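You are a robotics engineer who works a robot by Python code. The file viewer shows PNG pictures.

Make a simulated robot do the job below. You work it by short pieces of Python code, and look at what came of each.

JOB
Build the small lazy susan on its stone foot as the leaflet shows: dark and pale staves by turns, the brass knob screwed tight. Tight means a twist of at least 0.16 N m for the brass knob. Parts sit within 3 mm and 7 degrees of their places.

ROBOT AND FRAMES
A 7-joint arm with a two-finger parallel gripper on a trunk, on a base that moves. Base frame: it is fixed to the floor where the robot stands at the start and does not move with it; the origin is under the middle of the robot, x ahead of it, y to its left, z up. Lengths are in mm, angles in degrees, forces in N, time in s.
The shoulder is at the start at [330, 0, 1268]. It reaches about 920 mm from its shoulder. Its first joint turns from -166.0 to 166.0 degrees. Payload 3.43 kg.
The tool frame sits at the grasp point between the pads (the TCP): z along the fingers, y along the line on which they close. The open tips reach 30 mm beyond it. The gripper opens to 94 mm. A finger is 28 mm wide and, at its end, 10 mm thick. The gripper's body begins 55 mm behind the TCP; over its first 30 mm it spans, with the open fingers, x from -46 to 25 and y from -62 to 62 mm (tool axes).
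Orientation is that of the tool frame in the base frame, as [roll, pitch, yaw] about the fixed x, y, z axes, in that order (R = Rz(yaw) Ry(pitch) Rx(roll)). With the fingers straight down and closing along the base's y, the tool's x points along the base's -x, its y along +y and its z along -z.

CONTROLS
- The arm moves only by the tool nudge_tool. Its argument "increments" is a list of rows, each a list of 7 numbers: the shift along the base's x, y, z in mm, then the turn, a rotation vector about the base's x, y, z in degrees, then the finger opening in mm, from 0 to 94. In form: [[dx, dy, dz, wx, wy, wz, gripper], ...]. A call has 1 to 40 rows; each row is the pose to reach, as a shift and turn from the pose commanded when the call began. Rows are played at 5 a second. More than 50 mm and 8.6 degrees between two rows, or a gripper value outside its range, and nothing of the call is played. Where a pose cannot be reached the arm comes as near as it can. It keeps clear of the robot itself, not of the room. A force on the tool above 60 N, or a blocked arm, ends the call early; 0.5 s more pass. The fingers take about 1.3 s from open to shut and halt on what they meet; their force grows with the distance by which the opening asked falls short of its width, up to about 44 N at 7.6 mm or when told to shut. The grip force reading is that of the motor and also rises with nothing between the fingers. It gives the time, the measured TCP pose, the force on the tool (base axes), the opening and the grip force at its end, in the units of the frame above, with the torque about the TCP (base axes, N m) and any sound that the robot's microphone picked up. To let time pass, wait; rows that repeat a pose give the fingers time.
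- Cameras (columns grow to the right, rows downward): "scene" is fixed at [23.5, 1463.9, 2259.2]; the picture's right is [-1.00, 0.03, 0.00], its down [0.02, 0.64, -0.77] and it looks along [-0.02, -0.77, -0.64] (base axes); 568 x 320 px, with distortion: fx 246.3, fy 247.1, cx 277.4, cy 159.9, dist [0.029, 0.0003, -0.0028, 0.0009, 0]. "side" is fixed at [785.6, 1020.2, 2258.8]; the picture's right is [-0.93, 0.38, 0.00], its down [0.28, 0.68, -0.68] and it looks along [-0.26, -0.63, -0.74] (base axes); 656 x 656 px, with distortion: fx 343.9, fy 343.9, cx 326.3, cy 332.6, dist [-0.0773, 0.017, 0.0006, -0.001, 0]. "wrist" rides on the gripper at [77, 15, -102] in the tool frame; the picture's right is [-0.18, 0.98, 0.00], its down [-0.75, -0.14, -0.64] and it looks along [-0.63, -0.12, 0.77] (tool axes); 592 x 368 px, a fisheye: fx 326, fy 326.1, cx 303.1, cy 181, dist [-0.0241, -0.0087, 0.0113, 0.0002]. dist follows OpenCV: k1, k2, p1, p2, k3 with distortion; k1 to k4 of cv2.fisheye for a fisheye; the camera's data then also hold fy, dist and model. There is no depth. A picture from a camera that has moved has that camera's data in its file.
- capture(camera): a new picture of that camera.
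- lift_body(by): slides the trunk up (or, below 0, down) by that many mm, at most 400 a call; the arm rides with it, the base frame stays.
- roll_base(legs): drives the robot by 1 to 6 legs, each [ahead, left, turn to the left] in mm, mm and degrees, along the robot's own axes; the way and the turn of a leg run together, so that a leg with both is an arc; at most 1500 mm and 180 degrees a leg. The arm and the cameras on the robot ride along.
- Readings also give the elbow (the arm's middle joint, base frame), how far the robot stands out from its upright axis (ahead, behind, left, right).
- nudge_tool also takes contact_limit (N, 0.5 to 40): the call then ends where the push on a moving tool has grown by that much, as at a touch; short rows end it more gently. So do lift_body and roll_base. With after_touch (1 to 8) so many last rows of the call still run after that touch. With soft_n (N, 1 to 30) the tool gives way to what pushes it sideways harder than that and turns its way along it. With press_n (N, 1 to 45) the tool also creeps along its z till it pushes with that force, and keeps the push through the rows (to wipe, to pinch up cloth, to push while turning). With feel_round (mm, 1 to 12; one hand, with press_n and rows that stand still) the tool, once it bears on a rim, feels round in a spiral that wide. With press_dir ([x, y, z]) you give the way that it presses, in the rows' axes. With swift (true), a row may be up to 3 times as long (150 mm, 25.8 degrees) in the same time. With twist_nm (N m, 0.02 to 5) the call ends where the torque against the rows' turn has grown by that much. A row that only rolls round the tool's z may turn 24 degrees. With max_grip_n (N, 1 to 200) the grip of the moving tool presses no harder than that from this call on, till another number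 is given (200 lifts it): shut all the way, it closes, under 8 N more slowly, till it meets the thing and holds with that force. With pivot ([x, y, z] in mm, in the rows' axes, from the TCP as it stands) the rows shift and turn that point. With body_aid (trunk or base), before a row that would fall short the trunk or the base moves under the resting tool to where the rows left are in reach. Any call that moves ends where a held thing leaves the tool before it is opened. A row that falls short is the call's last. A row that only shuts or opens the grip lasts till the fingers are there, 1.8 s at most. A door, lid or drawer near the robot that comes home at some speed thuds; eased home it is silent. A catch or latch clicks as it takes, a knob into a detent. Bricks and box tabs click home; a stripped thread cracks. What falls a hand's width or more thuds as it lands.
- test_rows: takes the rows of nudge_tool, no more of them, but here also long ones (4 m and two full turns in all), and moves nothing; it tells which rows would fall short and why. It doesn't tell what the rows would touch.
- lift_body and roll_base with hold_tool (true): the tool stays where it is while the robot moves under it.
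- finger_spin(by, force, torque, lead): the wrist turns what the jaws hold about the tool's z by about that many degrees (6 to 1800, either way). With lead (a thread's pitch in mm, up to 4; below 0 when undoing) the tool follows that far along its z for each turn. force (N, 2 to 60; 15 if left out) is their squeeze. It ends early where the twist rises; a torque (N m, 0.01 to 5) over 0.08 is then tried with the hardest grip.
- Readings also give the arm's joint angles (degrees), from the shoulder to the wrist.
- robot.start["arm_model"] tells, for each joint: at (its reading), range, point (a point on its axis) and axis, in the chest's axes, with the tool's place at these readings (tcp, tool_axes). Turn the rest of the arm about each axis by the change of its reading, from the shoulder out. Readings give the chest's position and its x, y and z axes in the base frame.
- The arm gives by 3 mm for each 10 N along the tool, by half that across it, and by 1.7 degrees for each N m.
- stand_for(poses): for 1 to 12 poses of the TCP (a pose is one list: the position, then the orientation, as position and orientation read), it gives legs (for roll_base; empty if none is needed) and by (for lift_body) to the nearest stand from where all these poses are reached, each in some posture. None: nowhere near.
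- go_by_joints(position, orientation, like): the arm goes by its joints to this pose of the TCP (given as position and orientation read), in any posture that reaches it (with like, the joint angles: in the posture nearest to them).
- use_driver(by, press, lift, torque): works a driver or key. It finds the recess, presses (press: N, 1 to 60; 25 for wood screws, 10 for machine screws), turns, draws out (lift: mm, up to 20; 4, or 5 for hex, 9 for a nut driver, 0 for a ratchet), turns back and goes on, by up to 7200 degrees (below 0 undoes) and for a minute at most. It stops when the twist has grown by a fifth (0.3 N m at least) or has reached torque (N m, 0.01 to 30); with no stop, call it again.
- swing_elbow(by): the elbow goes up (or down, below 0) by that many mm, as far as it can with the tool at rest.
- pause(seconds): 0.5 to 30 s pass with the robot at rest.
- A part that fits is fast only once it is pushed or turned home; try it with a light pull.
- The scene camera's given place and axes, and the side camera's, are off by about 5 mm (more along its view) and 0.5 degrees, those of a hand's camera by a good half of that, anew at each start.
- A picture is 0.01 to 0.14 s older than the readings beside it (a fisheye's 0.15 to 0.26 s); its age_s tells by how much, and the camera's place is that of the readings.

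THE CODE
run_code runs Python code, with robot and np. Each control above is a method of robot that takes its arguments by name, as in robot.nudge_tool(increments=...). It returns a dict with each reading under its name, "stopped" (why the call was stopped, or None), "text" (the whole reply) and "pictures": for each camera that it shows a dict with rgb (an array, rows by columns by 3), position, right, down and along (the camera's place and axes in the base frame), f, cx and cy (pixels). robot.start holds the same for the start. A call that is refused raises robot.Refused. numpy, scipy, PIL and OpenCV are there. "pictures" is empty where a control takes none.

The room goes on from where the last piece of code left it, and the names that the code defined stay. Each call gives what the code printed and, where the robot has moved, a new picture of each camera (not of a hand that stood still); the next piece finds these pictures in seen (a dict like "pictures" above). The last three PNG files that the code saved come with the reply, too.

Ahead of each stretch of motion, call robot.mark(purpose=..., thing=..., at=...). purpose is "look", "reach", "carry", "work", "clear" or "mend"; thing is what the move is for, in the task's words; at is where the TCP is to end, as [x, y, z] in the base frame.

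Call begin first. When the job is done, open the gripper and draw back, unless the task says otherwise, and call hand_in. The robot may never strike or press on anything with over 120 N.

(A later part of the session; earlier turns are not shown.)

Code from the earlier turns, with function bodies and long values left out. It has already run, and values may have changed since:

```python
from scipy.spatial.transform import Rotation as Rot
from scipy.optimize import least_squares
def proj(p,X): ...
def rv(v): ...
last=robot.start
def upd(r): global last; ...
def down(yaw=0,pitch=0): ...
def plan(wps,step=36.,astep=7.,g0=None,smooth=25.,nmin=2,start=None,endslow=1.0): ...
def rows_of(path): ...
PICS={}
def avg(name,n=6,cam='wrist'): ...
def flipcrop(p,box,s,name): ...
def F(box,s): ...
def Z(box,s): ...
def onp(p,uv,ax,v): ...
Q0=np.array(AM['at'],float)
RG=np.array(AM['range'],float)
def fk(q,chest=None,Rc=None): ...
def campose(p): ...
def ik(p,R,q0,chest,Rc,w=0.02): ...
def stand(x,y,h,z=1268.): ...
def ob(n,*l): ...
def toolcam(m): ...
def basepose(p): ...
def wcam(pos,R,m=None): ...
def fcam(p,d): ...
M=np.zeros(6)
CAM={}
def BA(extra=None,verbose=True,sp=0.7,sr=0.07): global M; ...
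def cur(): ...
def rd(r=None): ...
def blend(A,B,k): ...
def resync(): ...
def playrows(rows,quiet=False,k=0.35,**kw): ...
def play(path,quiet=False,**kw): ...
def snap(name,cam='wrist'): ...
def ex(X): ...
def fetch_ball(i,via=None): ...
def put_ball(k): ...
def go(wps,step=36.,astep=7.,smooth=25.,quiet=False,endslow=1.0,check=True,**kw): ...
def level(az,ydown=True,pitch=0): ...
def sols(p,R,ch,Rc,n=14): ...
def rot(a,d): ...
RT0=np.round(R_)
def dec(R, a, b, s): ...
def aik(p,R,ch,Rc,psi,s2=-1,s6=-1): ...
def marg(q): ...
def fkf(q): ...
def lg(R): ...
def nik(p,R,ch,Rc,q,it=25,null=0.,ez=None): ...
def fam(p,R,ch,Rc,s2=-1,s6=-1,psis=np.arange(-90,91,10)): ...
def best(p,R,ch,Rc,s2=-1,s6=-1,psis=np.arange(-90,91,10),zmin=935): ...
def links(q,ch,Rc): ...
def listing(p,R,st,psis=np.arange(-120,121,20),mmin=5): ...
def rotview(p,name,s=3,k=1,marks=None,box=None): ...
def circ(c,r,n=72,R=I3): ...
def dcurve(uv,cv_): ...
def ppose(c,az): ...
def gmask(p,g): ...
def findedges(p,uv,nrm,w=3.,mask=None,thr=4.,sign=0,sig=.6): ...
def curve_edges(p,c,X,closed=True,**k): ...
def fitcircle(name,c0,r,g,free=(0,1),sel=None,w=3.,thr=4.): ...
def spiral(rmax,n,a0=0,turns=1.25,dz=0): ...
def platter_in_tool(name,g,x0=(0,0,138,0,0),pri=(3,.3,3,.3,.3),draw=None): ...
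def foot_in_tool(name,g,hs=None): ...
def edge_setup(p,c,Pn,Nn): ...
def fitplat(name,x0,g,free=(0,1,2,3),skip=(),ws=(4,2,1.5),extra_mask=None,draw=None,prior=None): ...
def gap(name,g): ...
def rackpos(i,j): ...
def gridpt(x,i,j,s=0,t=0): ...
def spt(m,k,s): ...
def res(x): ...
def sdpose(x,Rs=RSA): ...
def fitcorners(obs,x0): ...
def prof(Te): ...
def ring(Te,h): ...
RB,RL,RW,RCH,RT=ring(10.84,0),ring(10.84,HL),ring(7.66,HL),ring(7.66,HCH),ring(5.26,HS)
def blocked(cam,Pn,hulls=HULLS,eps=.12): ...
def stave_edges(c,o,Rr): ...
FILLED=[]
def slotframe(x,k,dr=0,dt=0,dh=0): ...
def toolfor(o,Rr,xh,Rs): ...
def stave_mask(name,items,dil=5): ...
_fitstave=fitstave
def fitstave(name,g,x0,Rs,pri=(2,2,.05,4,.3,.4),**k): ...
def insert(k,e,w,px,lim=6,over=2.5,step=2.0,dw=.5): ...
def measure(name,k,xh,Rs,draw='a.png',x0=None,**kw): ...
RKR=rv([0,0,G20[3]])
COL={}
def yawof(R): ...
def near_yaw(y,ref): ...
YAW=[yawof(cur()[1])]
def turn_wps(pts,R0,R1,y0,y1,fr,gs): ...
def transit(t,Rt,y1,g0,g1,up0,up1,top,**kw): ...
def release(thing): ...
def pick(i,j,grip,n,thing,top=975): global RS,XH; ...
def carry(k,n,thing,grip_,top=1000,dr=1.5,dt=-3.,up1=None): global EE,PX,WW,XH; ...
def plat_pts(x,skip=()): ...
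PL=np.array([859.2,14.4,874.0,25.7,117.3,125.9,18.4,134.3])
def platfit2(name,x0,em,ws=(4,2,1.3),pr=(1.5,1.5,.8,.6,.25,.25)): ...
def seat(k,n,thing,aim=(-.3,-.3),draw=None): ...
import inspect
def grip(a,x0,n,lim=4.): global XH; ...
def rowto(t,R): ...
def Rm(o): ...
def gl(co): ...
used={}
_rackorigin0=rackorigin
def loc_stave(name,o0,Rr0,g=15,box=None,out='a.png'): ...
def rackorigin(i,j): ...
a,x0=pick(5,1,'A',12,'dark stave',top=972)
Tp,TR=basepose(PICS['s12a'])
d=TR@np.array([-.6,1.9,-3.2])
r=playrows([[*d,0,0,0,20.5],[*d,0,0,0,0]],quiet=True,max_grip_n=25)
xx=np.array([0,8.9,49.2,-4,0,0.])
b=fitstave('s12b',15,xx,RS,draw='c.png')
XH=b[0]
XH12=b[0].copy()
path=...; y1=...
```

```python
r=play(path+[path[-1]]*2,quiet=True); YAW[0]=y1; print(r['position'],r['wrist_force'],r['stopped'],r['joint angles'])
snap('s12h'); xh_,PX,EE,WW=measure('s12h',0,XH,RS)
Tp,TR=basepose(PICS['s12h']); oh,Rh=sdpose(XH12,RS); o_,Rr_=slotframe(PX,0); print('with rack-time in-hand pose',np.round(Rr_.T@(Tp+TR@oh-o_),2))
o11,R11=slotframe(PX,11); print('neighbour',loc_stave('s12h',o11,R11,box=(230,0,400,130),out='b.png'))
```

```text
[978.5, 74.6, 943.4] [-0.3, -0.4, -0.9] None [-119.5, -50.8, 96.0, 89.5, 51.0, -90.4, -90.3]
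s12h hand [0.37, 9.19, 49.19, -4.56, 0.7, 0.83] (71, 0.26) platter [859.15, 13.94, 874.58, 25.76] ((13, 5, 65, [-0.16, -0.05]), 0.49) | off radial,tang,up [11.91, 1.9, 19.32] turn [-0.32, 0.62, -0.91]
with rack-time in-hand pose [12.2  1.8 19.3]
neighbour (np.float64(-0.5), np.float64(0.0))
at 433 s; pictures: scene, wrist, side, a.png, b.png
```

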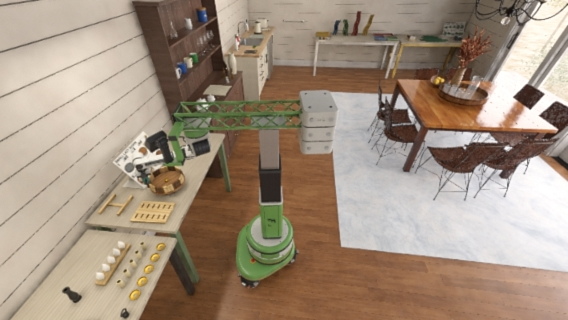

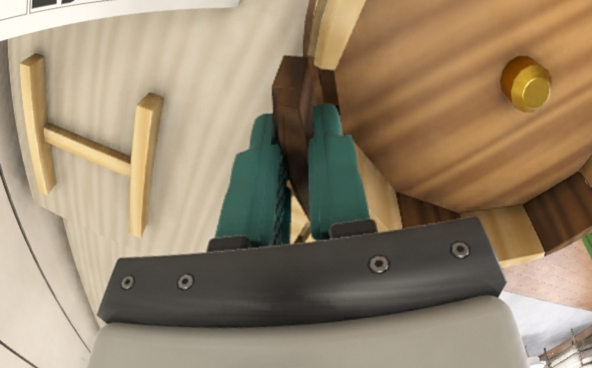

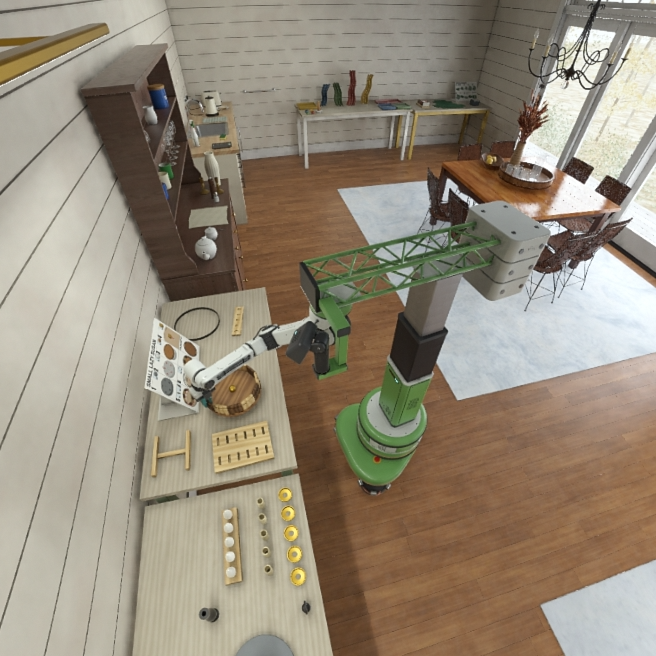

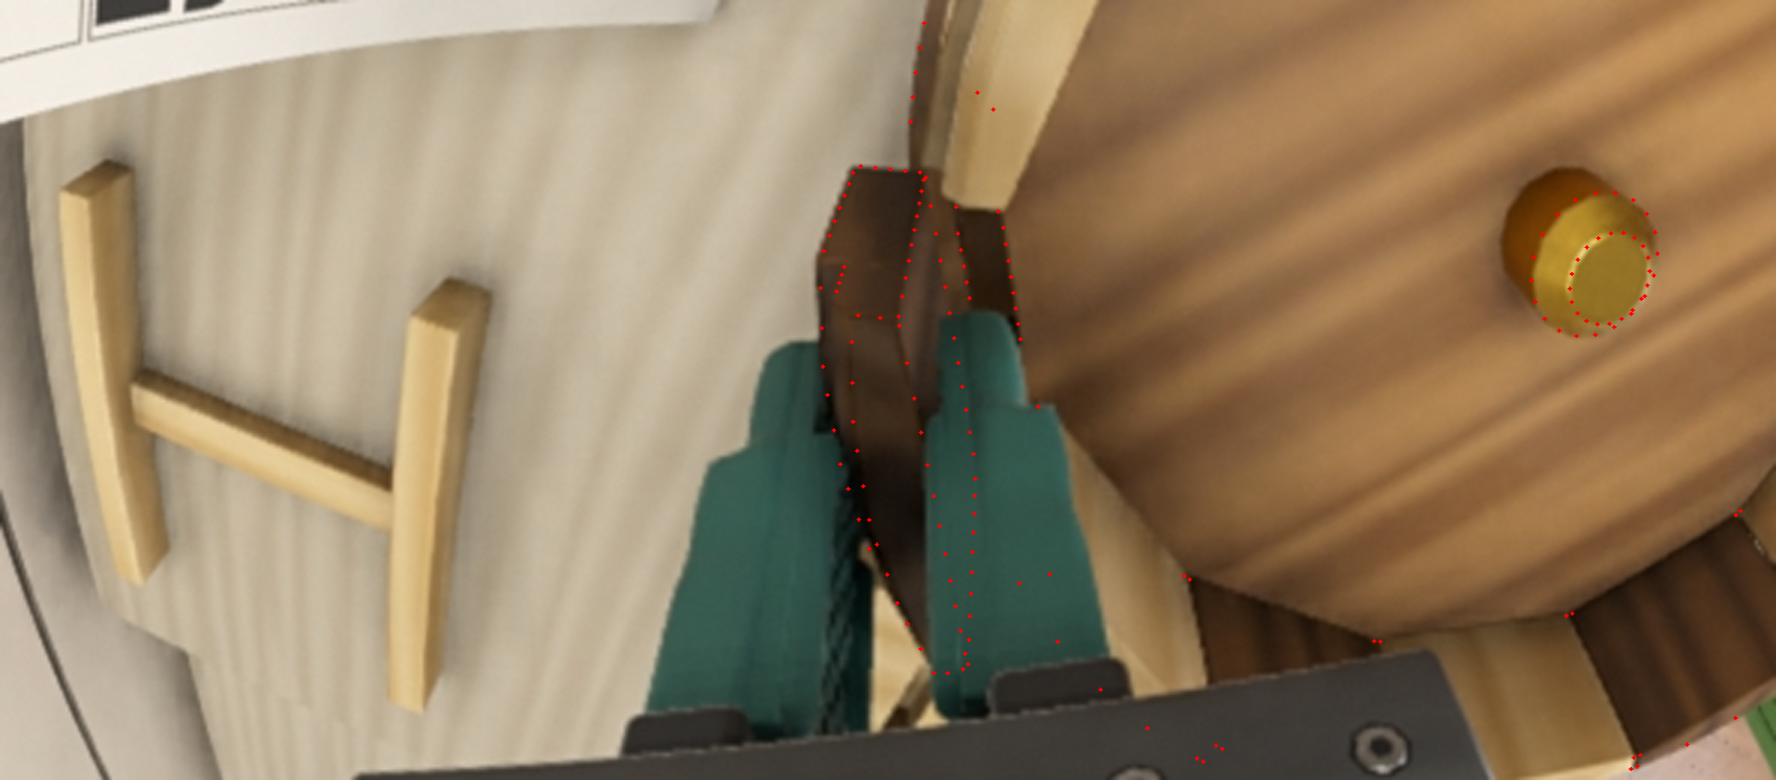

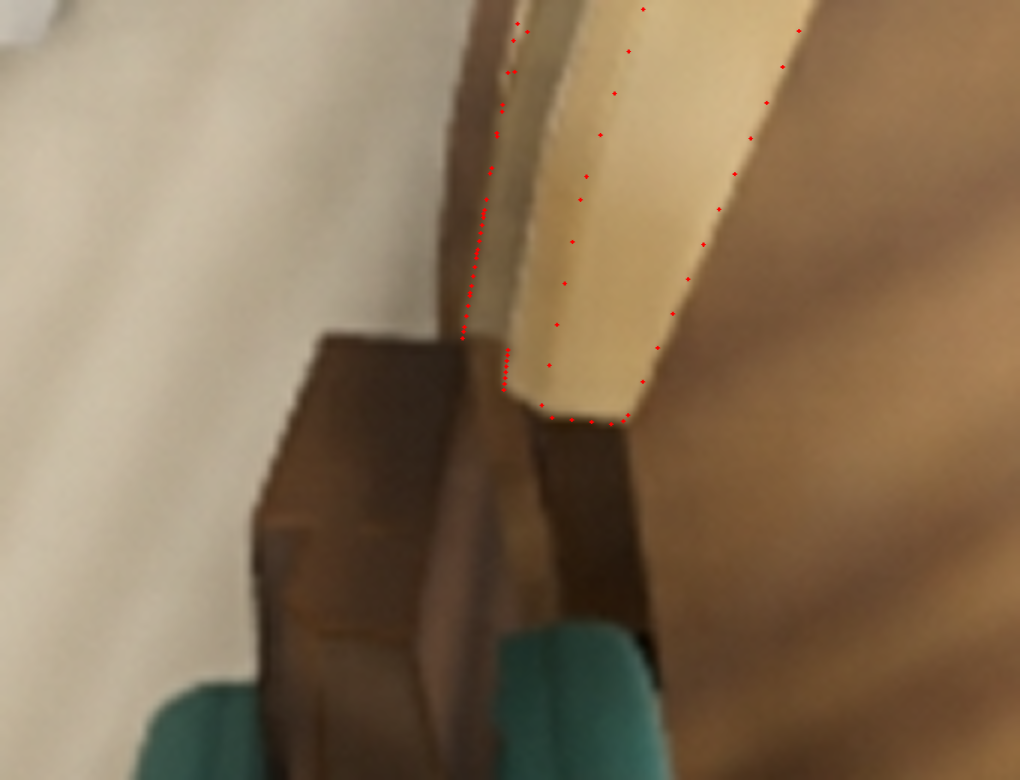

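```python
XH=XH12.copy(); EE=np.array([12.05,1.85,19.3])
robot.mark(purpose='work',thing='dark stave',at=(cur()[0]-Rr_@EE).tolist())
wv=-Rr_@np.array(WW)*.5; dd=np.cross(np.radians(wv),[0,0,49.])
rows=[]
for fr,ft,z in [(.25,.7,.3),(.55,1,.8),(.82,1,1.5),(.97,1,2.4),(1,1,3.8)]+[(1,1,z) for z in np.arange(5.8,EE[2]+5,2.2)]:
    d=-Rr_@np.array([(EE[0]+.2)*fr,(EE[1]+.35)*ft,0])+dd*ft
    rows.append([d[0],d[1],-z,*(wv*ft),0])
z0=cur()[0][2]
r=playrows(rows,quiet=True,contact_limit=5)
print(r['position'],r['wrist_force'],r['wrist_torque'],r['stopped'],'went',z0-r['position'][2])
snap('s12i'); xh_,px,e,w=measure('s12i',0,XH,RS,x0=np.r_[PL[:3],PX[3],PL[4:]])
```

```text
[967.3, 66.0, 925.8] [0.5, 0.3, 0.9] [0.02, -0.09, 0.0] stopped in row 14: the force on the tool changed by as much as was asked; the commanded pose now lies on the row's line, as far along as the tool got went 17.458944630306746
s12i hand [1.15, 8.73, 49.2, -3.75, 0.63, 0.19] (48, 0.22) platter [856.14, 14.88, 873.9, 25.76] ((0, 0, 68, [-0.01, -0.18]), 0.36) | off radial,tang,up [1.06, -2.59, 1.72] turn [-0.28, -0.34, 0.23]
at 437 s; pictures: scene, wrist, side, a.png
```

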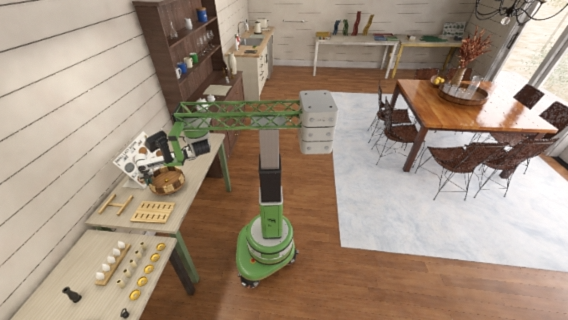

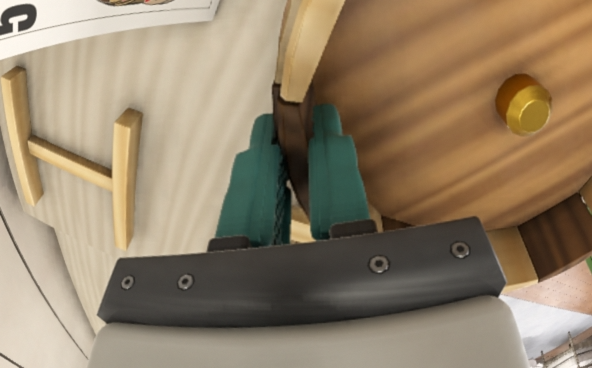

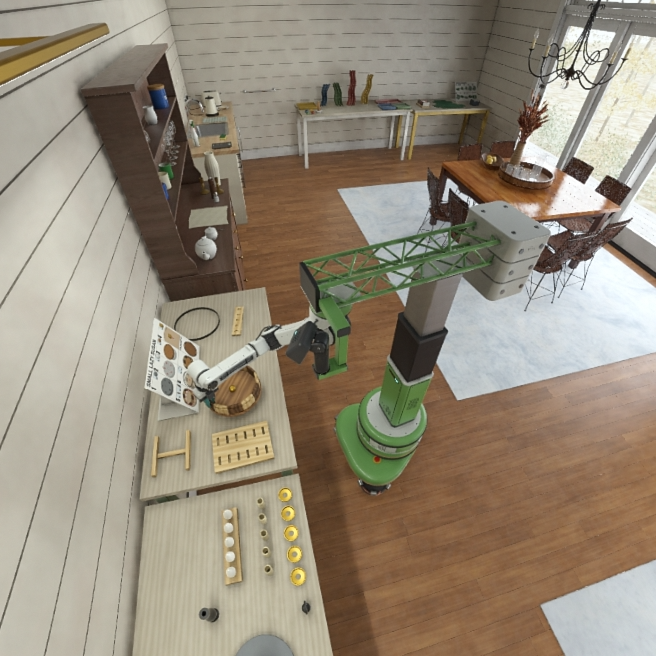

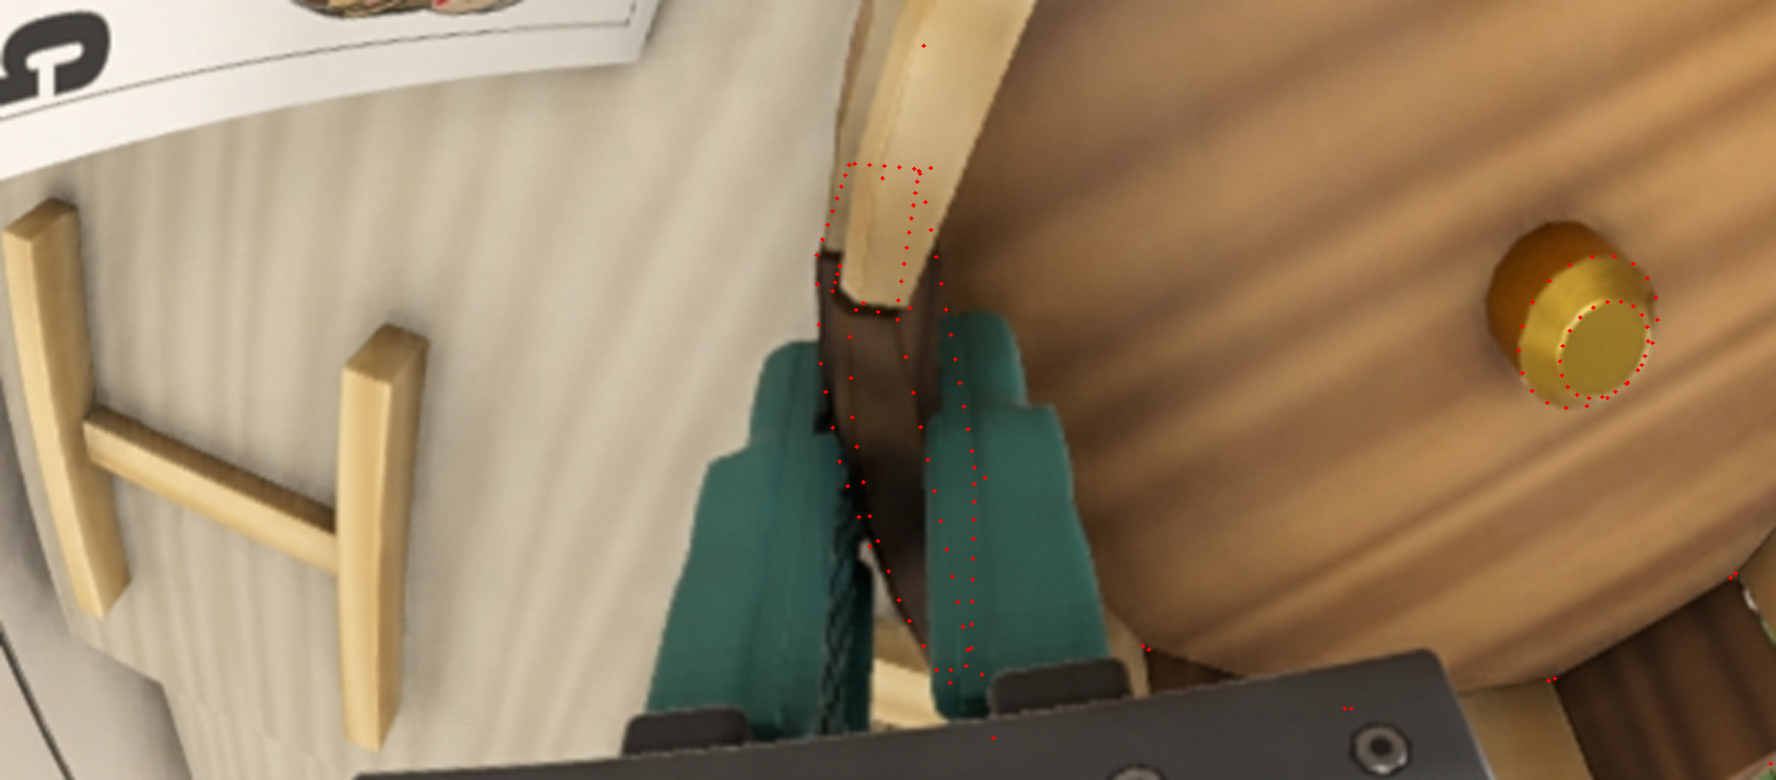

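```python
HC=np.array([963.,-558.])
def ring(c,r,z,n=180,a0=0,a1=360):
    a=np.radians(np.linspace(a0,a1,n,endpoint=False)); return np.c_[c[0]+r*np.cos(a),c[1]+r*np.sin(a),np.full(n,z)]
out=[]
for nme,p in PICS.items():
    try:
        c=CAM[nme]; X=ring(HC,130,826); uv=proj(c,X); H_,W_=p['rgb'].shape[:2]
        fr=((X-c['position'])@np.array(c['along'])>0)
        ins=fr&(uv[:,0]>2)&(uv[:,0]<W_-3)&(uv[:,1]>2)&(uv[:,1]<H_-3)
        if W_==592:
            mk=gmask(p,50); ins[ins]&=~mk[uv[ins,1].astype(int),uv[ins,0].astype(int)]
        if ins.sum()>40: out.append((nme,int(ins.sum()),int(np.linalg.norm(X.mean(0)-c['position'])),np.round(c['position']).tolist()))
    except Exception as ex: pass
for o in out: print(o)
print(np.round(RT,2),np.round(RB,2))
```

```text
('leaf1', 106, 514, [737.0, -159.0, 1060.0])
('side', 180, 2141, [786.0, 1022.0, 2260.0])
('scene', 180, 2651, [23.0, 1464.0, 2261.0])
('h1h', 101, 612, [749.0, -17.0, 1018.0])
('h1d', 86, 603, [748.0, -17.0, 984.0])
('h5d', 98, 587, [834.0, -8.0, 986.0])
('h4d', 77, 668, [852.0, 81.0, 985.0])
('h3d', 103, 724, [775.0, 123.0, 987.0])
('h2d', 98, 687, [711.0, 61.0, 987.0])
('side2', 180, 2140, [786.0, 1021.0, 2260.0])
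('balls', 97, 666, [675.0, -8.0, 1068.0])
('pl1', 180, 1142, [1245.0, 537.0, 988.0])
('pl2', 180, 1096, [1247.0, 500.0, 869.0])
('pl3', 180, 1051, [1250.0, 453.0, 870.0])
('pl4', 180, 1051, [1250.0, 453.0, 871.0])
('pl5', 180, 1053, [1250.0, 453.0, 901.0])
('pl7', 51, 812, [667.0, 183.0, 977.0])
('pl8', 109, 801, [665.0, 180.0, 918.0])
('pl9', 88, 798, [664.0, 180.0, 895.0])
('pl10', 88, 797, [663.0, 178.0, 895.0])
('pl11', 84, 800, [666.0, 182.0, 896.0])
('pl12', 73, 800, [666.0, 182.0, 897.0])
('pl14', 115, 800, [667.0, 183.0, 892.0])
('pl15', 136, 837, [620.0, 202.0, 898.0])
('pl16', 120, 854, [621.0, 204.0, 1008.0])
('kn0', 104, 655, [563.0, -72.0, 1009.0])
('kn10', 114, 657, [784.0, 45.0, 1016.0])
('side3', 180, 2141, [786.0, 1022.0, 2260.0])
('s4h', 132, 560, [768.0, -80.0, 1044.0])
('s4i', 121, 552, [770.0, -79.0, 1025.0])
('s7h', 50, 726, [765.0, 106.0, 1045.0])
('s7i', 50, 718, [767.0, 104.0, 1025.0])
[[  0.  -30.1  51.1]
 [  5.3 -31.5  51.1]
 [  8.3 -15.9  51.1]
 [  9.3   0.   51.1]
 [  8.3  15.9  51.1]
 [  5.3  31.5  51.1]
 [  0.   30.1  51.1]] [[  0.  -30.1   0. ]
 [ 10.8 -33.    0. ]
 [ 14.  -16.6   0. ]
 [ 15.1   0.    0. ]
 [ 14.   16.6   0. ]
 [ 10.8  33.    0. ]
 [  0.   30.1   0. ]]
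at 437 s; pictures: none, as the robot has not moved
```

```python
def hoopbox(nme,c0=None):
    uv=proj(CAM[nme],ring(HC if c0 is None else c0,150,826)); H_,W_=PICS[nme]['rgb'].shape[:2]
    return (int(max(0,uv[:,0].min()-5)),int(max(0,uv[:,1].min()-8)),int(min(W_,uv[:,0].max()+5)),int(min(H_,uv[:,1].max()+8)))
for nme,o in zip(['s4i','leaf1','kn0'],['a.png','b.png','c.png']):
    b=hoopbox(nme); print(nme,b); rotview(PICS[nme],o,7,0,proj(CAM[nme],ring(HC,130,820,60)),b)
```

```text
s4i (0, 148, 122, 298)
leaf1 (0, 2, 120, 125)
kn0 (205, 45, 265, 209)
at 437 s; pictures: a.png, b.png, c.png
```

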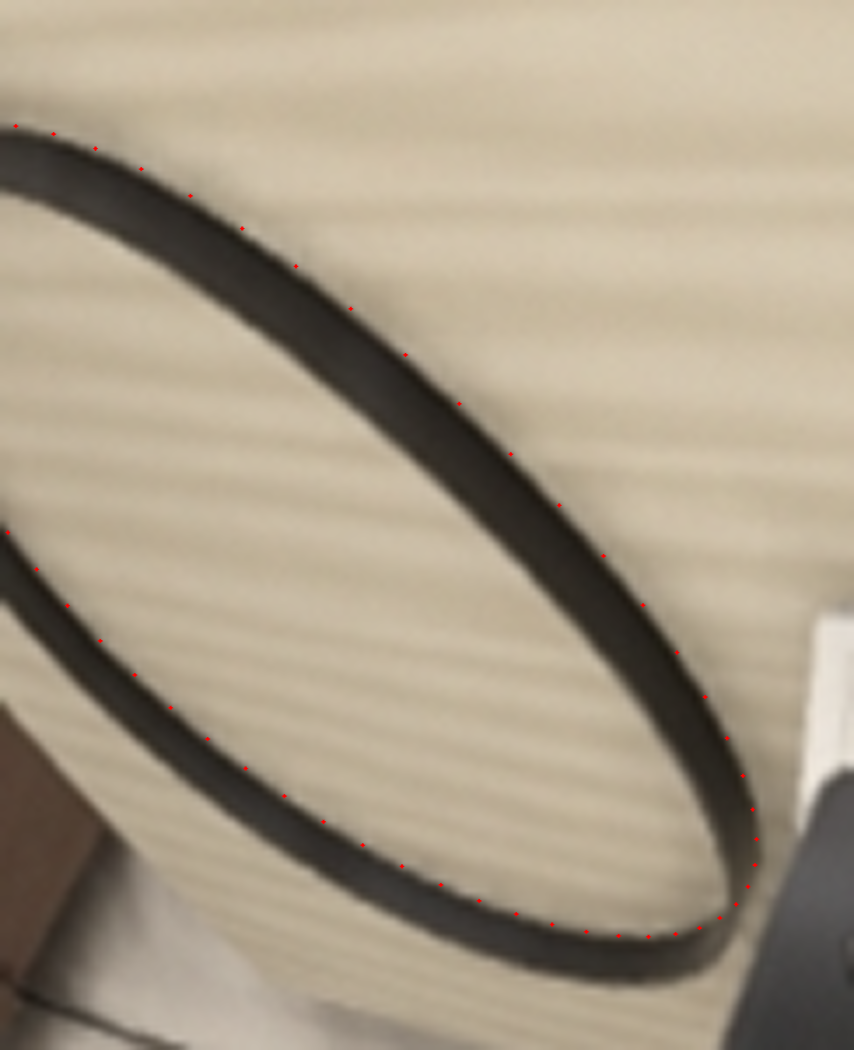

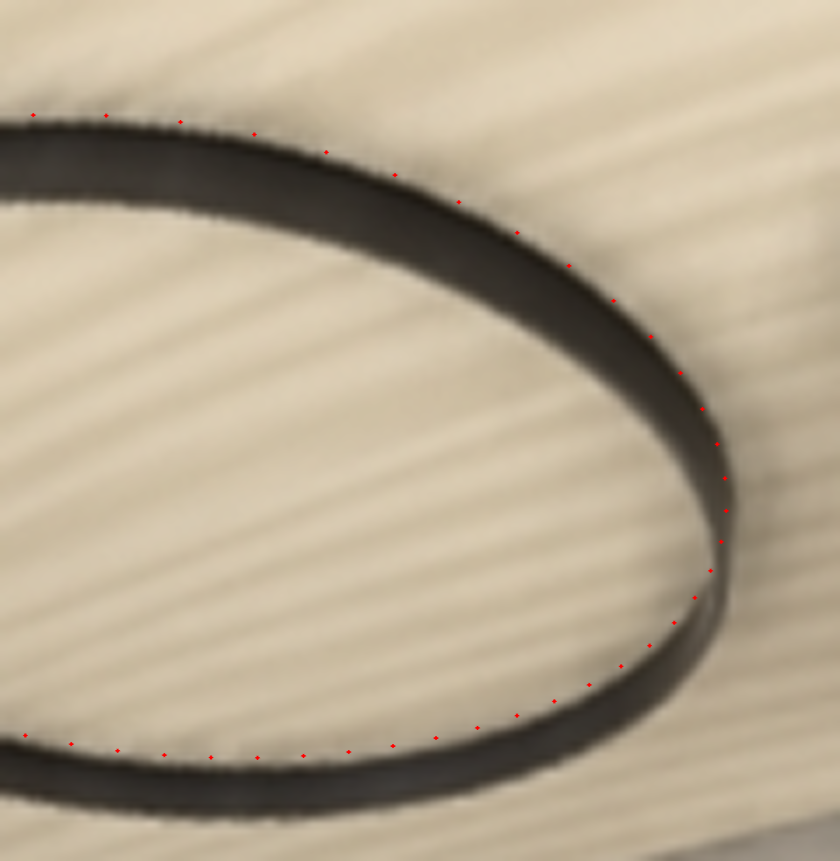

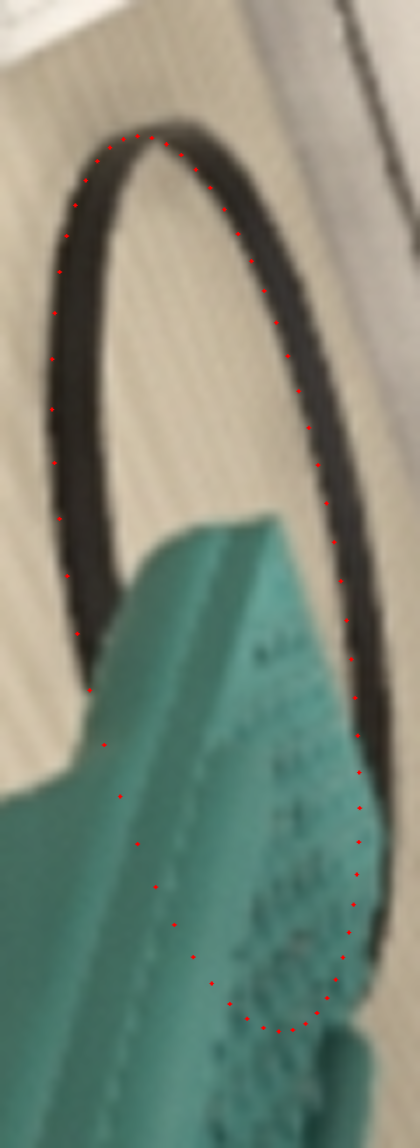

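```python
def hoop_sil(c,o,Rr,ri,th,h,n=240):
    a=np.radians(np.arange(n)*360./n); er=np.c_[np.cos(a),np.sin(a),0*a]; et=np.c_[-np.sin(a),np.cos(a),0*a]
    mid=o+(er*(ri+th/2)+[0,0,h/2])@Rr.T
    uv=proj(c,mid); tg=proj(c,mid+.5*et@Rr.T)-uv; nn=np.c_[tg[:,1],-tg[:,0]]; nn/=np.linalg.norm(nn,axis=1)[:,None]
    C=np.stack([proj(c,o+(er*r_+[0,0,z_])@Rr.T) for r_ in(ri,ri+th) for z_ in (0,h)],1)
    s=((C-uv[:,None])*nn[:,None]).sum(2); i1=s.argmax(1); i0=s.argmin(1); ar=np.arange(n)
    front=((mid-c['position'])@np.array(c['along']))/np.linalg.norm(mid-c['position'],axis=1)>.3
    return np.r_[C[ar,i1],C[ar,i0]],np.r_[nn,-nn],np.r_[front,front],np.r_[np.ptp(s,axis=1),np.ptp(s,axis=1)]
def rotcam(c,w):
    c=dict(c); Rw=rv(w)
    for k in('right','down','along'): c[k]=Rw@np.array(c[k])
    return c
print(CAM['s4i'].keys())
names=['s4i','s4h','leaf1','kn0','balls','h1h','h5d','kn10','pl16']; gs=[15,15,50,50,50,20,20,50,50]
x=np.r_[963,-558,128.5,3,13,np.zeros(3*len(names))]
for w in (4,2,1.3):
    obs=[]
    for i,nme in enumerate(names):
        c=rotcam(CAM[nme],x[5+3*i:8+3*i]); uv,nn,fr,wd=hoop_sil(c,np.r_[x[:2],820],np.eye(3),*x[2:5])
        uv=np.nan_to_num(uv); o_,ok=findedges(PICS[nme],uv,nn,w=w,mask=gmask(PICS[nme],gs[i]),thr=18,sign=1); ok&=fr&(wd>3.5)
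        obs.append((o_,nn,ok))
    def res_(x):
        out=[]
        for i,nme in enumerate(names):
            c=rotcam(CAM[nme],x[5+3*i:8+3*i]); uv,_,_,_=hoop_sil(c,np.r_[x[:2],820],np.eye(3),*x[2:5]); o_,nn,ok=obs[i]
            out.append(((uv-o_)*nn).sum(1)[ok]/.3/3)
        return np.r_[np.concatenate(out),x[5:]/.25]
    s=least_squares(res_,x,loss='soft_l1'); x=s.x
    print(np.round(x[:5],2),[int(o[2].sum()) for o in obs],np.median(abs(s.fun))*.9)
print(np.round(x[5:].reshape(-1,3),2)); print(np.sqrt(np.diag(np.linalg.inv(s.jac.T@s.jac)))[:5].round(2).tolist())
HX=x[:5].copy()
```

```text
dict_keys(['position', 'right', 'down', 'along', 'f', 'cx', 'cy', 'fy', 'dist', 'model', 'age_s', 'rgb'])
[ 963.1 -558.3  127.8    3.5   12.9] [316, 341, 262, 269, 238, 270, 189, 249, 291] 0.1164599944761218
[ 963.4 -558.6  127.9    3.5   12.9] [318, 343, 270, 269, 238, 273, 188, 240, 285] 0.1219540432350826
[ 963.3 -558.5  127.9    3.6   12.9] [318, 342, 270, 267, 238, 273, 180, 235, 280] 0.07843026376984007
[[ 0.1 -0.1 -0.1]
 [-0.1 -0.2  0.1]
 [ 0.1  0.2 -0.1]
 [-0.1 -0.1 -0.1]
 [ 0.1 -0.1  0. ]
 [-0.2  0.  -0. ]
 [-0.1  0.1  0.2]
 [ 0.1 -0.  -0. ]
 [ 0.  -0.1 -0. ]]
[0.94, 1.29, 0.49, 0.26, 0.16]
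at 437 s; pictures: none, as the robot has not moved
```

```python
print(last['text'][-900:])
q0=np.array(last['joint angles']); print(RG.tolist())
HC=HX[:2].copy(); HR=129.75
def gp(c,az,z): return np.r_[c+HR*np.array([np.cos(np.radians(az)),np.sin(np.radians(az))]),z]
p0,R0=cur()
def simulate(bx,by,ps,ph):
    ch,Rc=stand(119.6,244.3,.2,1379.); q=q0.copy(); pa=np.array([880,25,1000.])
    def run(q,a,b,Ra,Rb,ch,n=8):
        worst=0; mm=999; ez=9999; w=Rot.from_matrix(Rb@Ra.T).as_rotvec(degrees=True)
        for t in np.arange(1,n+1)/n:
            q,er_,pts=nik(a+(b-a)*t,rv(w*t)@Ra,ch,Rc,q,it=12); worst=max(worst,er_); mm=min(mm,(q-RG[:,0]).min(),(RG[:,1]-q).min()); ez=min(ez,pts[3,2])
        return q,worst,mm,ez
    q,*_=run(q,p0,pa,R0,down(100),ch); ch2,_=stand(bx,by,.2,1379.); pb=pa+(ch2-ch)
    q1,w1,m1,e1=run(q,pb,gp(HC,ps,851),down(100),down(ps-90),ch2)
    q2,w2,m2,e2=run(q1,gp(HC,ps,851),gp(PL[:2],ph,955),down(ps-90),down(ph-90),ch2)
    q3,w3,m3,e3=run(q2,gp(PL[:2],ph,955),gp(PL[:2],0,955),down(ph-90),down(ph-90),ch2)
    print((bx,by,ps,ph),np.round(q1).tolist(),np.round(q2).tolist(),'err',round(max(w1,w2,w3),1),'marg',round(min(m1,m2,m3)),'elbow',round(min(e1,e2,e3)))
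for bx,by in [(90,0),(80,-60),(70,-130),(60,-200)]:
    for ps,ph in [(175,175),(150,175)]: simulate(bx,by,ps,ph)
```

```text
t: 436.7
position: [967.3, 66.0, 925.8]
orientation: [-175.9, 0.3, -63.8]
wrist_force: [0.5, 0.3, 0.9]
wrist_torque: [0.02, -0.09, 0.0]
grip_width: 15.5
grasp_force: 25.6
joint angles: [-117.4, -49.6, 93.9, 89.1, 49.9, -88.3, -92.0]
elbow: [615.0, 10.4, 1140.1]
joints allow a turn about the tool's z of: [280.0, -90.0]
trunk travel left (down, up): [-574.0, 36.0]
robot x, y, heading: [119.6, 244.3, 0.2]
stands out: [896.0, 450.0, 323.0, 320.0]
chest position: [452.9, 244.2, 1377.7]
chest axes: [[1.0, 0.0001, -0.0002], [-0.0001, 1.0, 0.0], [0.0002, 0.0, 1.0]]
stopped in row 14: the force on the tool changed by as much as was asked; the commanded pose now lies on the row's line, as far along as the tool got
[[-164.0, 164.0], [-66.0, 124.0], [-147.0, 147.0], [2.0, 147.0], [-164.0, 164.0], [-115.0, 115.0], [-172.0, 172.0]]
(90, 0, 175, 175) [-138.0, -92.0, 149.0, 31.0, 82.0, -17.0, -151.0] [-123.0, -122.0, 180.0, 28.0, 80.0, -12.0, -167.0] err 1852.7 marg -63 elbow 1171
(90, 0, 150, 175) [-136.0, -88.0, 161.0, 30.0, 79.0, -21.0, -158.0] [-121.0, -118.0, 183.0, 28.0, 81.0, -13.0, -169.0] err 1850.1 marg -61 elbow 1170
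(80, -60, 175, 175) [-137.0, -92.0, 149.0, 31.0, 81.0, -17.0, -151.0] [-123.0, -123.0, 178.0, 28.0, 83.0, -11.0, -169.0] err 1846.6 marg -64 elbow 1171
(80, -60, 150, 175) [-134.0, -89.0, 153.0, 30.0, 85.0, -19.0, -156.0] [-120.0, -117.0, 182.0, 28.0, 81.0, -12.0, -169.0] err 1844.7 marg -59 elbow 1170
(70, -130, 175, 175) [-137.0, -93.0, 147.0, 31.0, 82.0, -17.0, -150.0] [-119.0, -123.0, 176.0, 27.0, 83.0, -10.0, -168.0] err 1842.7 marg -64 elbow 1171
(70, -130, 150, 175) [-134.0, -90.0, 158.0, 31.0, 79.0, -20.0, -154.0] [-119.0, -118.0, 181.0, 27.0, 82.0, -11.0, -170.0] err 1841.3 marg -59 elbow 1170
(60, -200, 175, 175) [-138.0, -92.0, 150.0, 30.0, 79.0, -17.0, -151.0] [-121.0, -121.0, 178.0, 27.0, 83.0, -10.0, -170.0] err 1839.3 marg -61 elbow 1171
(60, -200, 150, 175) [-135.0, -88.0, 160.0, 31.0, 78.0, -20.0, -156.0] [-115.0, -117.0, 178.0, 26.0, 82.0, -9.0, -168.0] err 1838.0 marg -58 elbow 1170
at 437 s; pictures: none, as the robot has not moved
```

```python
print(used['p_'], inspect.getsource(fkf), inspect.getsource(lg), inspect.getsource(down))
ch,Rc=stand(119.6,244.3,.2,1379.); a_,b_,pts,axs=fkf(q0); print(ch+Rc@a_, np.round(Rc@b_,2), cur())
print(nik(p0,R0,ch,Rc,q0)[:2])
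print(nik(np.array([880,25,1000.]),down(100),ch,Rc,q0)[:2])
```

```text
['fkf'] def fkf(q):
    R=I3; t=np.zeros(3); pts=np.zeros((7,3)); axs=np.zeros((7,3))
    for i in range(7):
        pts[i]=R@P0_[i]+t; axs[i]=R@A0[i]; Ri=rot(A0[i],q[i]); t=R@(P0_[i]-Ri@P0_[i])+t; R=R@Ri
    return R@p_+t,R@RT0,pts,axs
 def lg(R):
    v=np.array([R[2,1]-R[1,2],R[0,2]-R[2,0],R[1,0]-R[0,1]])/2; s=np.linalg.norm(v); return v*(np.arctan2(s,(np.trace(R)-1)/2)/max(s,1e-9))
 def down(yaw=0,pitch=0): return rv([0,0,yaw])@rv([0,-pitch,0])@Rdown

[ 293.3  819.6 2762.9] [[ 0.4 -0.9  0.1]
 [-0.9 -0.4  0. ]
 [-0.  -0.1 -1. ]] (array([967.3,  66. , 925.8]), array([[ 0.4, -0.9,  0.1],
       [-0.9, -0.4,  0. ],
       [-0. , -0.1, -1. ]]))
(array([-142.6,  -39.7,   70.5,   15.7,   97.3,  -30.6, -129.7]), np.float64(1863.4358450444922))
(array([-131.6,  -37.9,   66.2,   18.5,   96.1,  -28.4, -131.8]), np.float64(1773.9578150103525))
at 437 s; pictures: none, as the robot has not moved
```

```python
am=robot.start['arm_model']; print(am.keys() if isinstance(am,dict) else type(am))
# recover the zero-pose tool point from the start model
tcp0=np.array(am['tcp'],float); qs=np.array([j['at'] for j in am['joints']],float) if 'joints' in am else Q0
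p_=np.zeros(3); t_,Rq,_,_=fkf(qs); p_=(Rq@RT0.T).T@(tcp0-t_); print(p_)
a_,b_,pts,axs=fkf(q0); print(ch+Rc@a_,cur()[0])
for bx,by in [(90,0),(80,-60),(70,-130),(60,-200)]:
    for ps,ph in [(175,175),(150,175)]: simulate(bx,by,ps,ph)
```

```text
dict_keys(['at', 'range', 'point', 'axis', 'slides', 'tcp', 'tool_axes'])
[  -0.1  -64.5 -904.8]
[965.9  69.7 925.2] [967.3  66.  925.8]
(90, 0, 175, 175) [-118.0, -65.0, 78.0, 28.0, 89.0, -62.0, -116.0] [-111.0, -58.0, 57.0, 136.0, 45.0, -94.0, -10.0] err 47.4 marg -4 elbow 1137
(90, 0, 150, 175) [-129.0, -63.0, 87.0, 14.0, 85.0, -63.0, -94.0] [-232.0, -78.0, 123.0, -94.0, 107.0, -59.0, -135.0] err 15.0 marg -96 elbow 1134
(80, -60, 175, 175) [-117.0, -65.0, 75.0, 37.0, 86.0, -62.0, -107.0] [-122.0, -54.0, 62.0, 133.0, 46.0, -97.0, -3.0] err 5.0 marg -3 elbow 1136
(80, -60, 150, 175) [-117.0, -53.0, 105.0, 45.0, 53.0, -74.0, -77.0] [-102.0, -12.0, 69.0, 128.0, 13.0, -123.0, -44.0] err 0.0 marg -8 elbow 1013
(70, -130, 175, 175) [-112.0, -52.0, 99.0, 55.0, 54.0, -76.0, -97.0] [-133.0, -15.0, 89.0, 123.0, 17.0, -121.0, -31.0] err 0.1 marg -6 elbow 1020
(70, -130, 150, 175) [-112.0, -47.0, 103.0, 63.0, 46.0, -81.0, -66.0] [-132.0, -16.0, 87.0, 123.0, 19.0, -121.0, -29.0] err 0.1 marg -6 elbow 1022
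(60, -200, 175, 175) [-109.0, -48.0, 97.0, 69.0, 48.0, -81.0, -86.0] [-154.0, -23.0, 97.0, 116.0, 26.0, -117.0, -16.0] err 0.1 marg -14 elbow 1030
(60, -200, 150, 175) [-112.0, -43.0, 101.0, 74.0, 42.0, -85.0, -57.0] [-153.0, -24.0, 96.0, 117.0, 27.0, -116.0, -15.0] err 0.1 marg -13 elbow 1031
at 437 s; pictures: none, as the robot has not moved
```

```python
release('dark stave'); FILLED.append(0); COL[0]='dark'
p0,R0=cur()
robot.mark(purpose='clear',thing='dark stave',at=[900.,20.,1000.])
r=go([(p0+[0,0,48],R0,25),(np.array([900,20,1000.]),down(88),25)],smooth=18,quiet=True); YAW[0]=88
print(r['position'],r['wrist_force'],r['stopped'])
snap('ring1')
robot.mark(purpose='reach',thing='hoop',at=gp(HC,155,851.5).tolist())
r=upd(robot.roll_base(legs=[[-45,-354,0]])); resync(); print(r['text'])
snap('ring2')
big_=PICS['ring1']; rotview(big_,'a.png',3,0)
```

```text
[898.8, 19.8, 997.7] [0.3, -0.7, -1.2] None
t: 442.3
position: [855.7, -331.1, 998.9]
orientation: [179.9, 0.3, -91.7]
wrist_force: [0.6, 0.5, -0.1]
wrist_torque: [-0.01, 0.0, 0.0]
grip_width: 24.7
grasp_force: 0.1
joint angles: [-105.5, -50.3, 96.3, 105.3, 52.5, -104.4, -64.5]
elbow: [526.6, -374.0, 1142.3]
trunk travel left (down, up): [-574.0, 36.0]
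robot x, y, heading: [77.4, -107.2, -0.0]
stands out: [827.0, 450.0, 324.0, 350.0]
chest position: [407.9, -109.6, 1378.9]
chest axes: [[1.0, 0.0046, -0.0001], [-0.0046, 1.0, -0.0003], [0.0001, 0.0003, 1.0]]
at 442 s; pictures: scene, wrist, side, a.png
```

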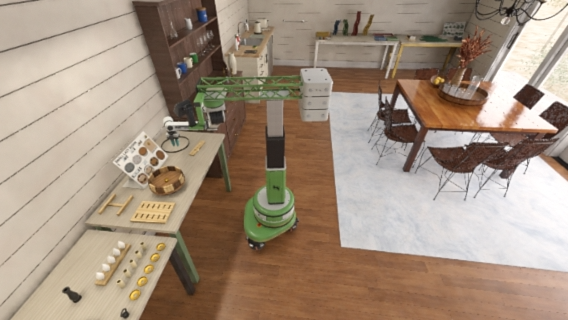

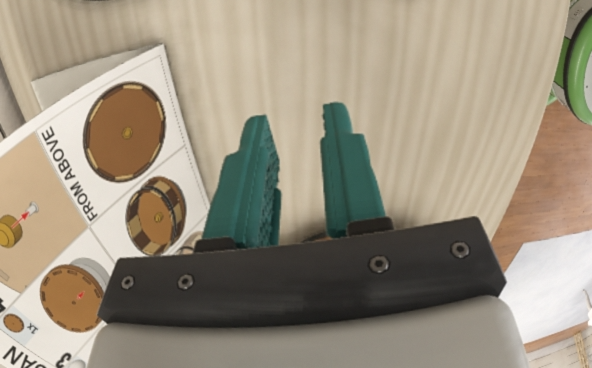

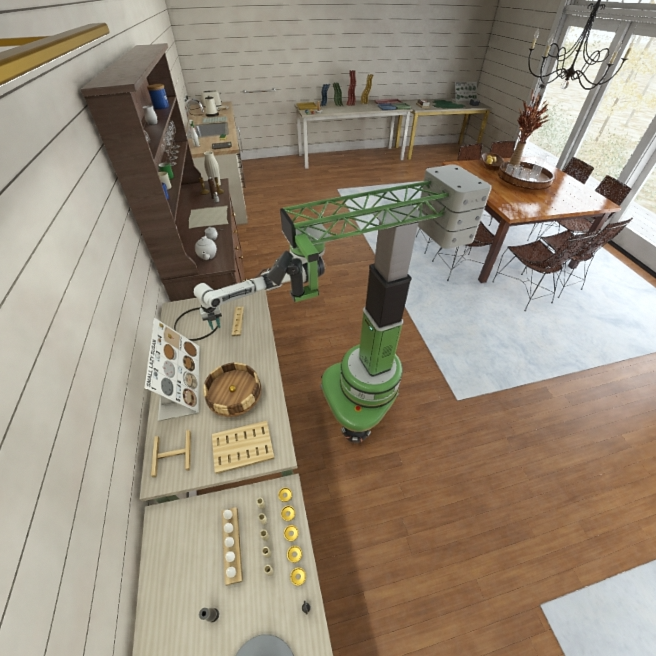

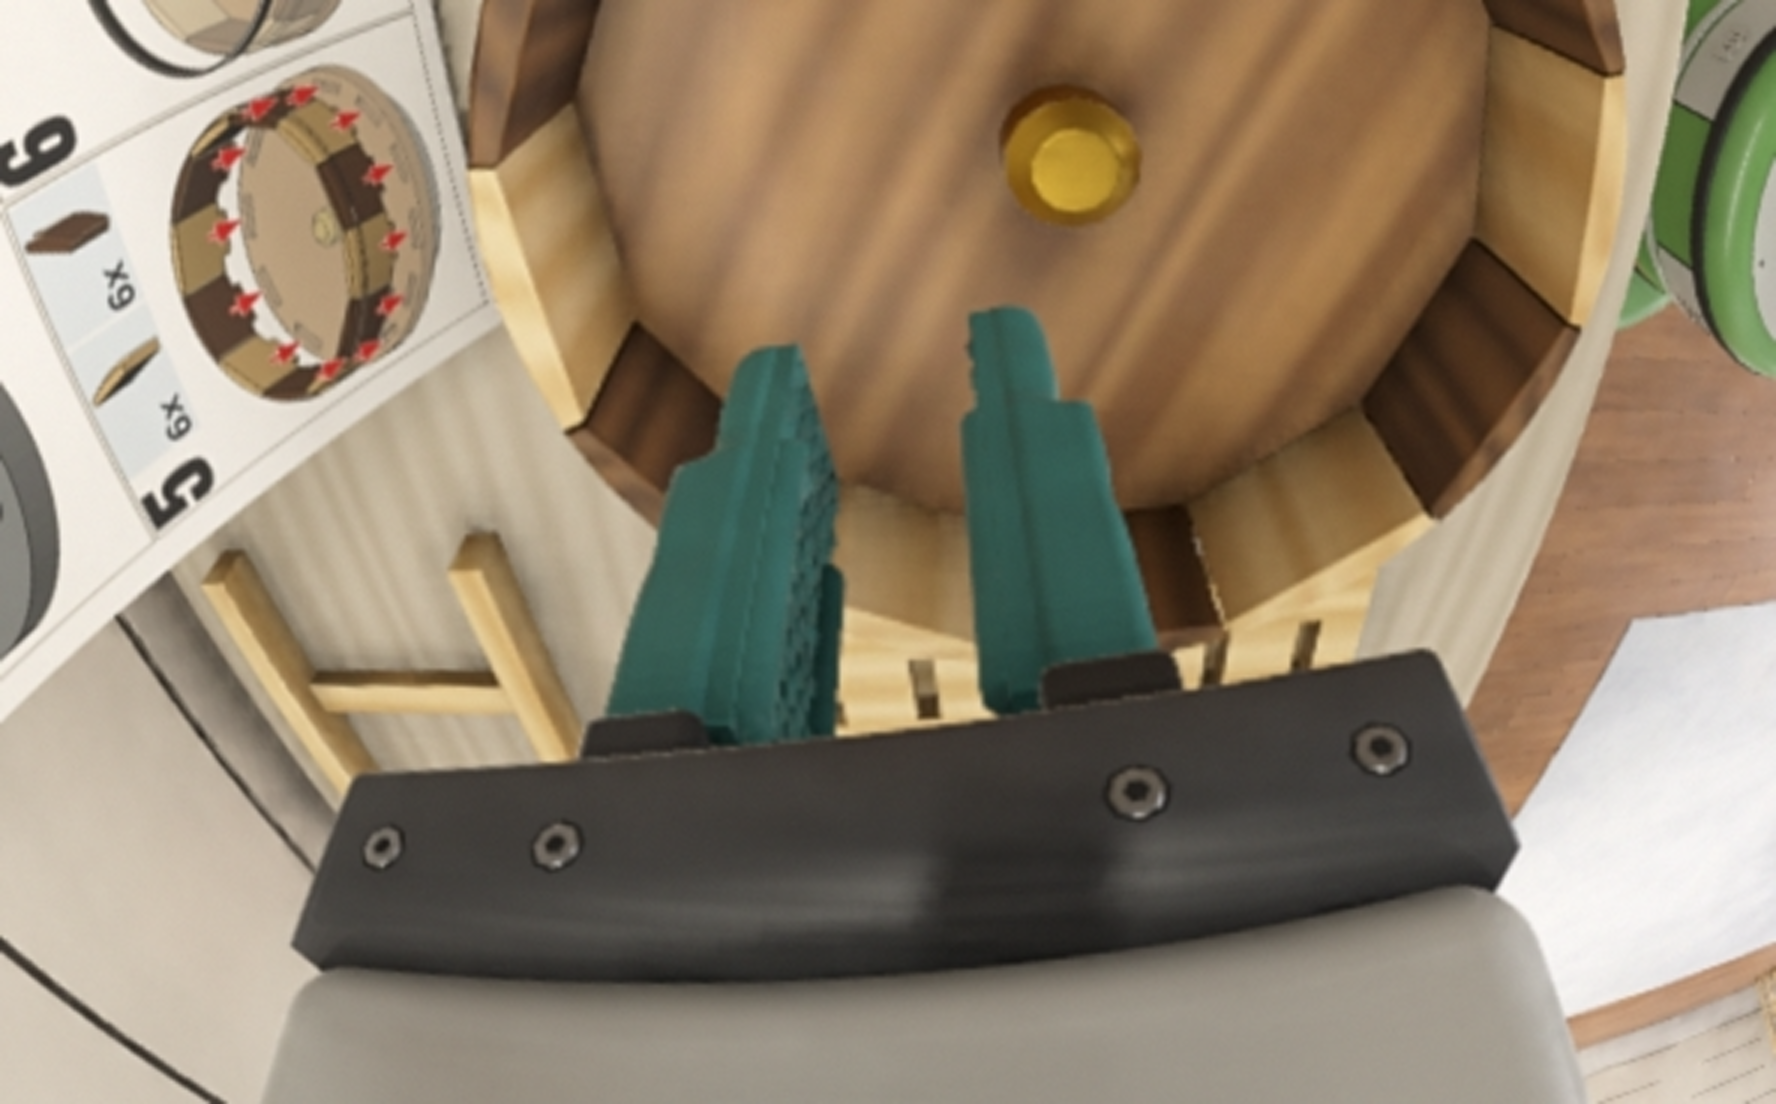

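```python
PSI=155.
tg=gp(HC,PSI,857.); p0,R0=cur()
r=go([(np.r_[tg[:2]+(p0-tg)[:2]*.08,905],down(PSI-90),22),(tg,down(PSI-90),22)],smooth=18,endslow=1.8,quiet=True); YAW[0]=PSI-90
r=playrows([[0,0,0,0,0,0,22]],quiet=True)
print(r['position'],r['orientation'],r['wrist_force'],r['wrist_torque'],r['joint angles'],r['elbow'],r['stopped'])
snap('hp1')
def fithoop(name,g,x0,pri,dims=(127.9,3.6,12.9),ws=(8,4,2,1.3),draw='a.png',frame='tool',em=None,thr=14,box=None):
    """x: centre of the bottom face (3) and tilt (2) in an upright frame that rides with the tool (frame='tool') or the base frame"""
    p=PICS[name]; c=toolcam(M) if frame=='tool' else CAM[name]; mk=gmask(p,g); Rb_=np.diag([1,-1,-1.]) if frame=='tool' else np.eye(3)
    if em is not None: mk=mk|em
    x=np.array(x0,float); x0=x.copy()
    def sil(x): return hoop_sil(c,x[:3],rv([x[3],x[4],0])@Rb_,*dims,n=360)
    for w in ws:
        uv,nn,fr,wd=sil(x); uv=np.nan_to_num(uv); o_,ok=findedges(p,uv,nn,w=w,mask=mk,thr=thr,sign=1); ok&=fr&(wd>2.5)
        def rs(x): return np.r_[((sil(x)[0]-o_)*nn).sum(1)[ok]/.5,(x-x0)/pri]
        s=least_squares(rs,x,loss='soft_l1' if w>2 else 'cauchy'); x=s.x
    if draw:
        uv,nn,fr,wd=sil(x); rotview(p,draw,3,0,uv[fr][::2],box)
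    return x,int(ok.sum()),round(float(np.median(abs(s.fun[:-5]))*.5),2)
Tp,TR=basepose(PICS['hp1']); c0=TR.T@(np.r_[HC,820]-Tp); print(c0)
h1=fithoop('hp1',22,np.r_[c0,0,0],np.array([10,10,10,.15,.15]),ws=(14,8,4,2,1.3)); print(h1)
print('base',Tp+TR@h1[0][:3])
```

```text
[845.5, -503.0, 855.7] [-179.9, -0.1, -114.9] [0.0, -0.4, -0.1] [0.02, -0.02, -0.01] [-109.7, -51.0, 98.0, 62.1, 51.6, -78.5, -71.8] [541.6, -369.6, 1148.1] None
[   0.3 -129.1   36.8]
(array([  -1. , -127.7,   35.4,   -0.3,   -0.1]), 157, 0.2)
base [ 962.6 -556.7  821.4]
at 445 s; pictures: scene, wrist, side, a.png
```

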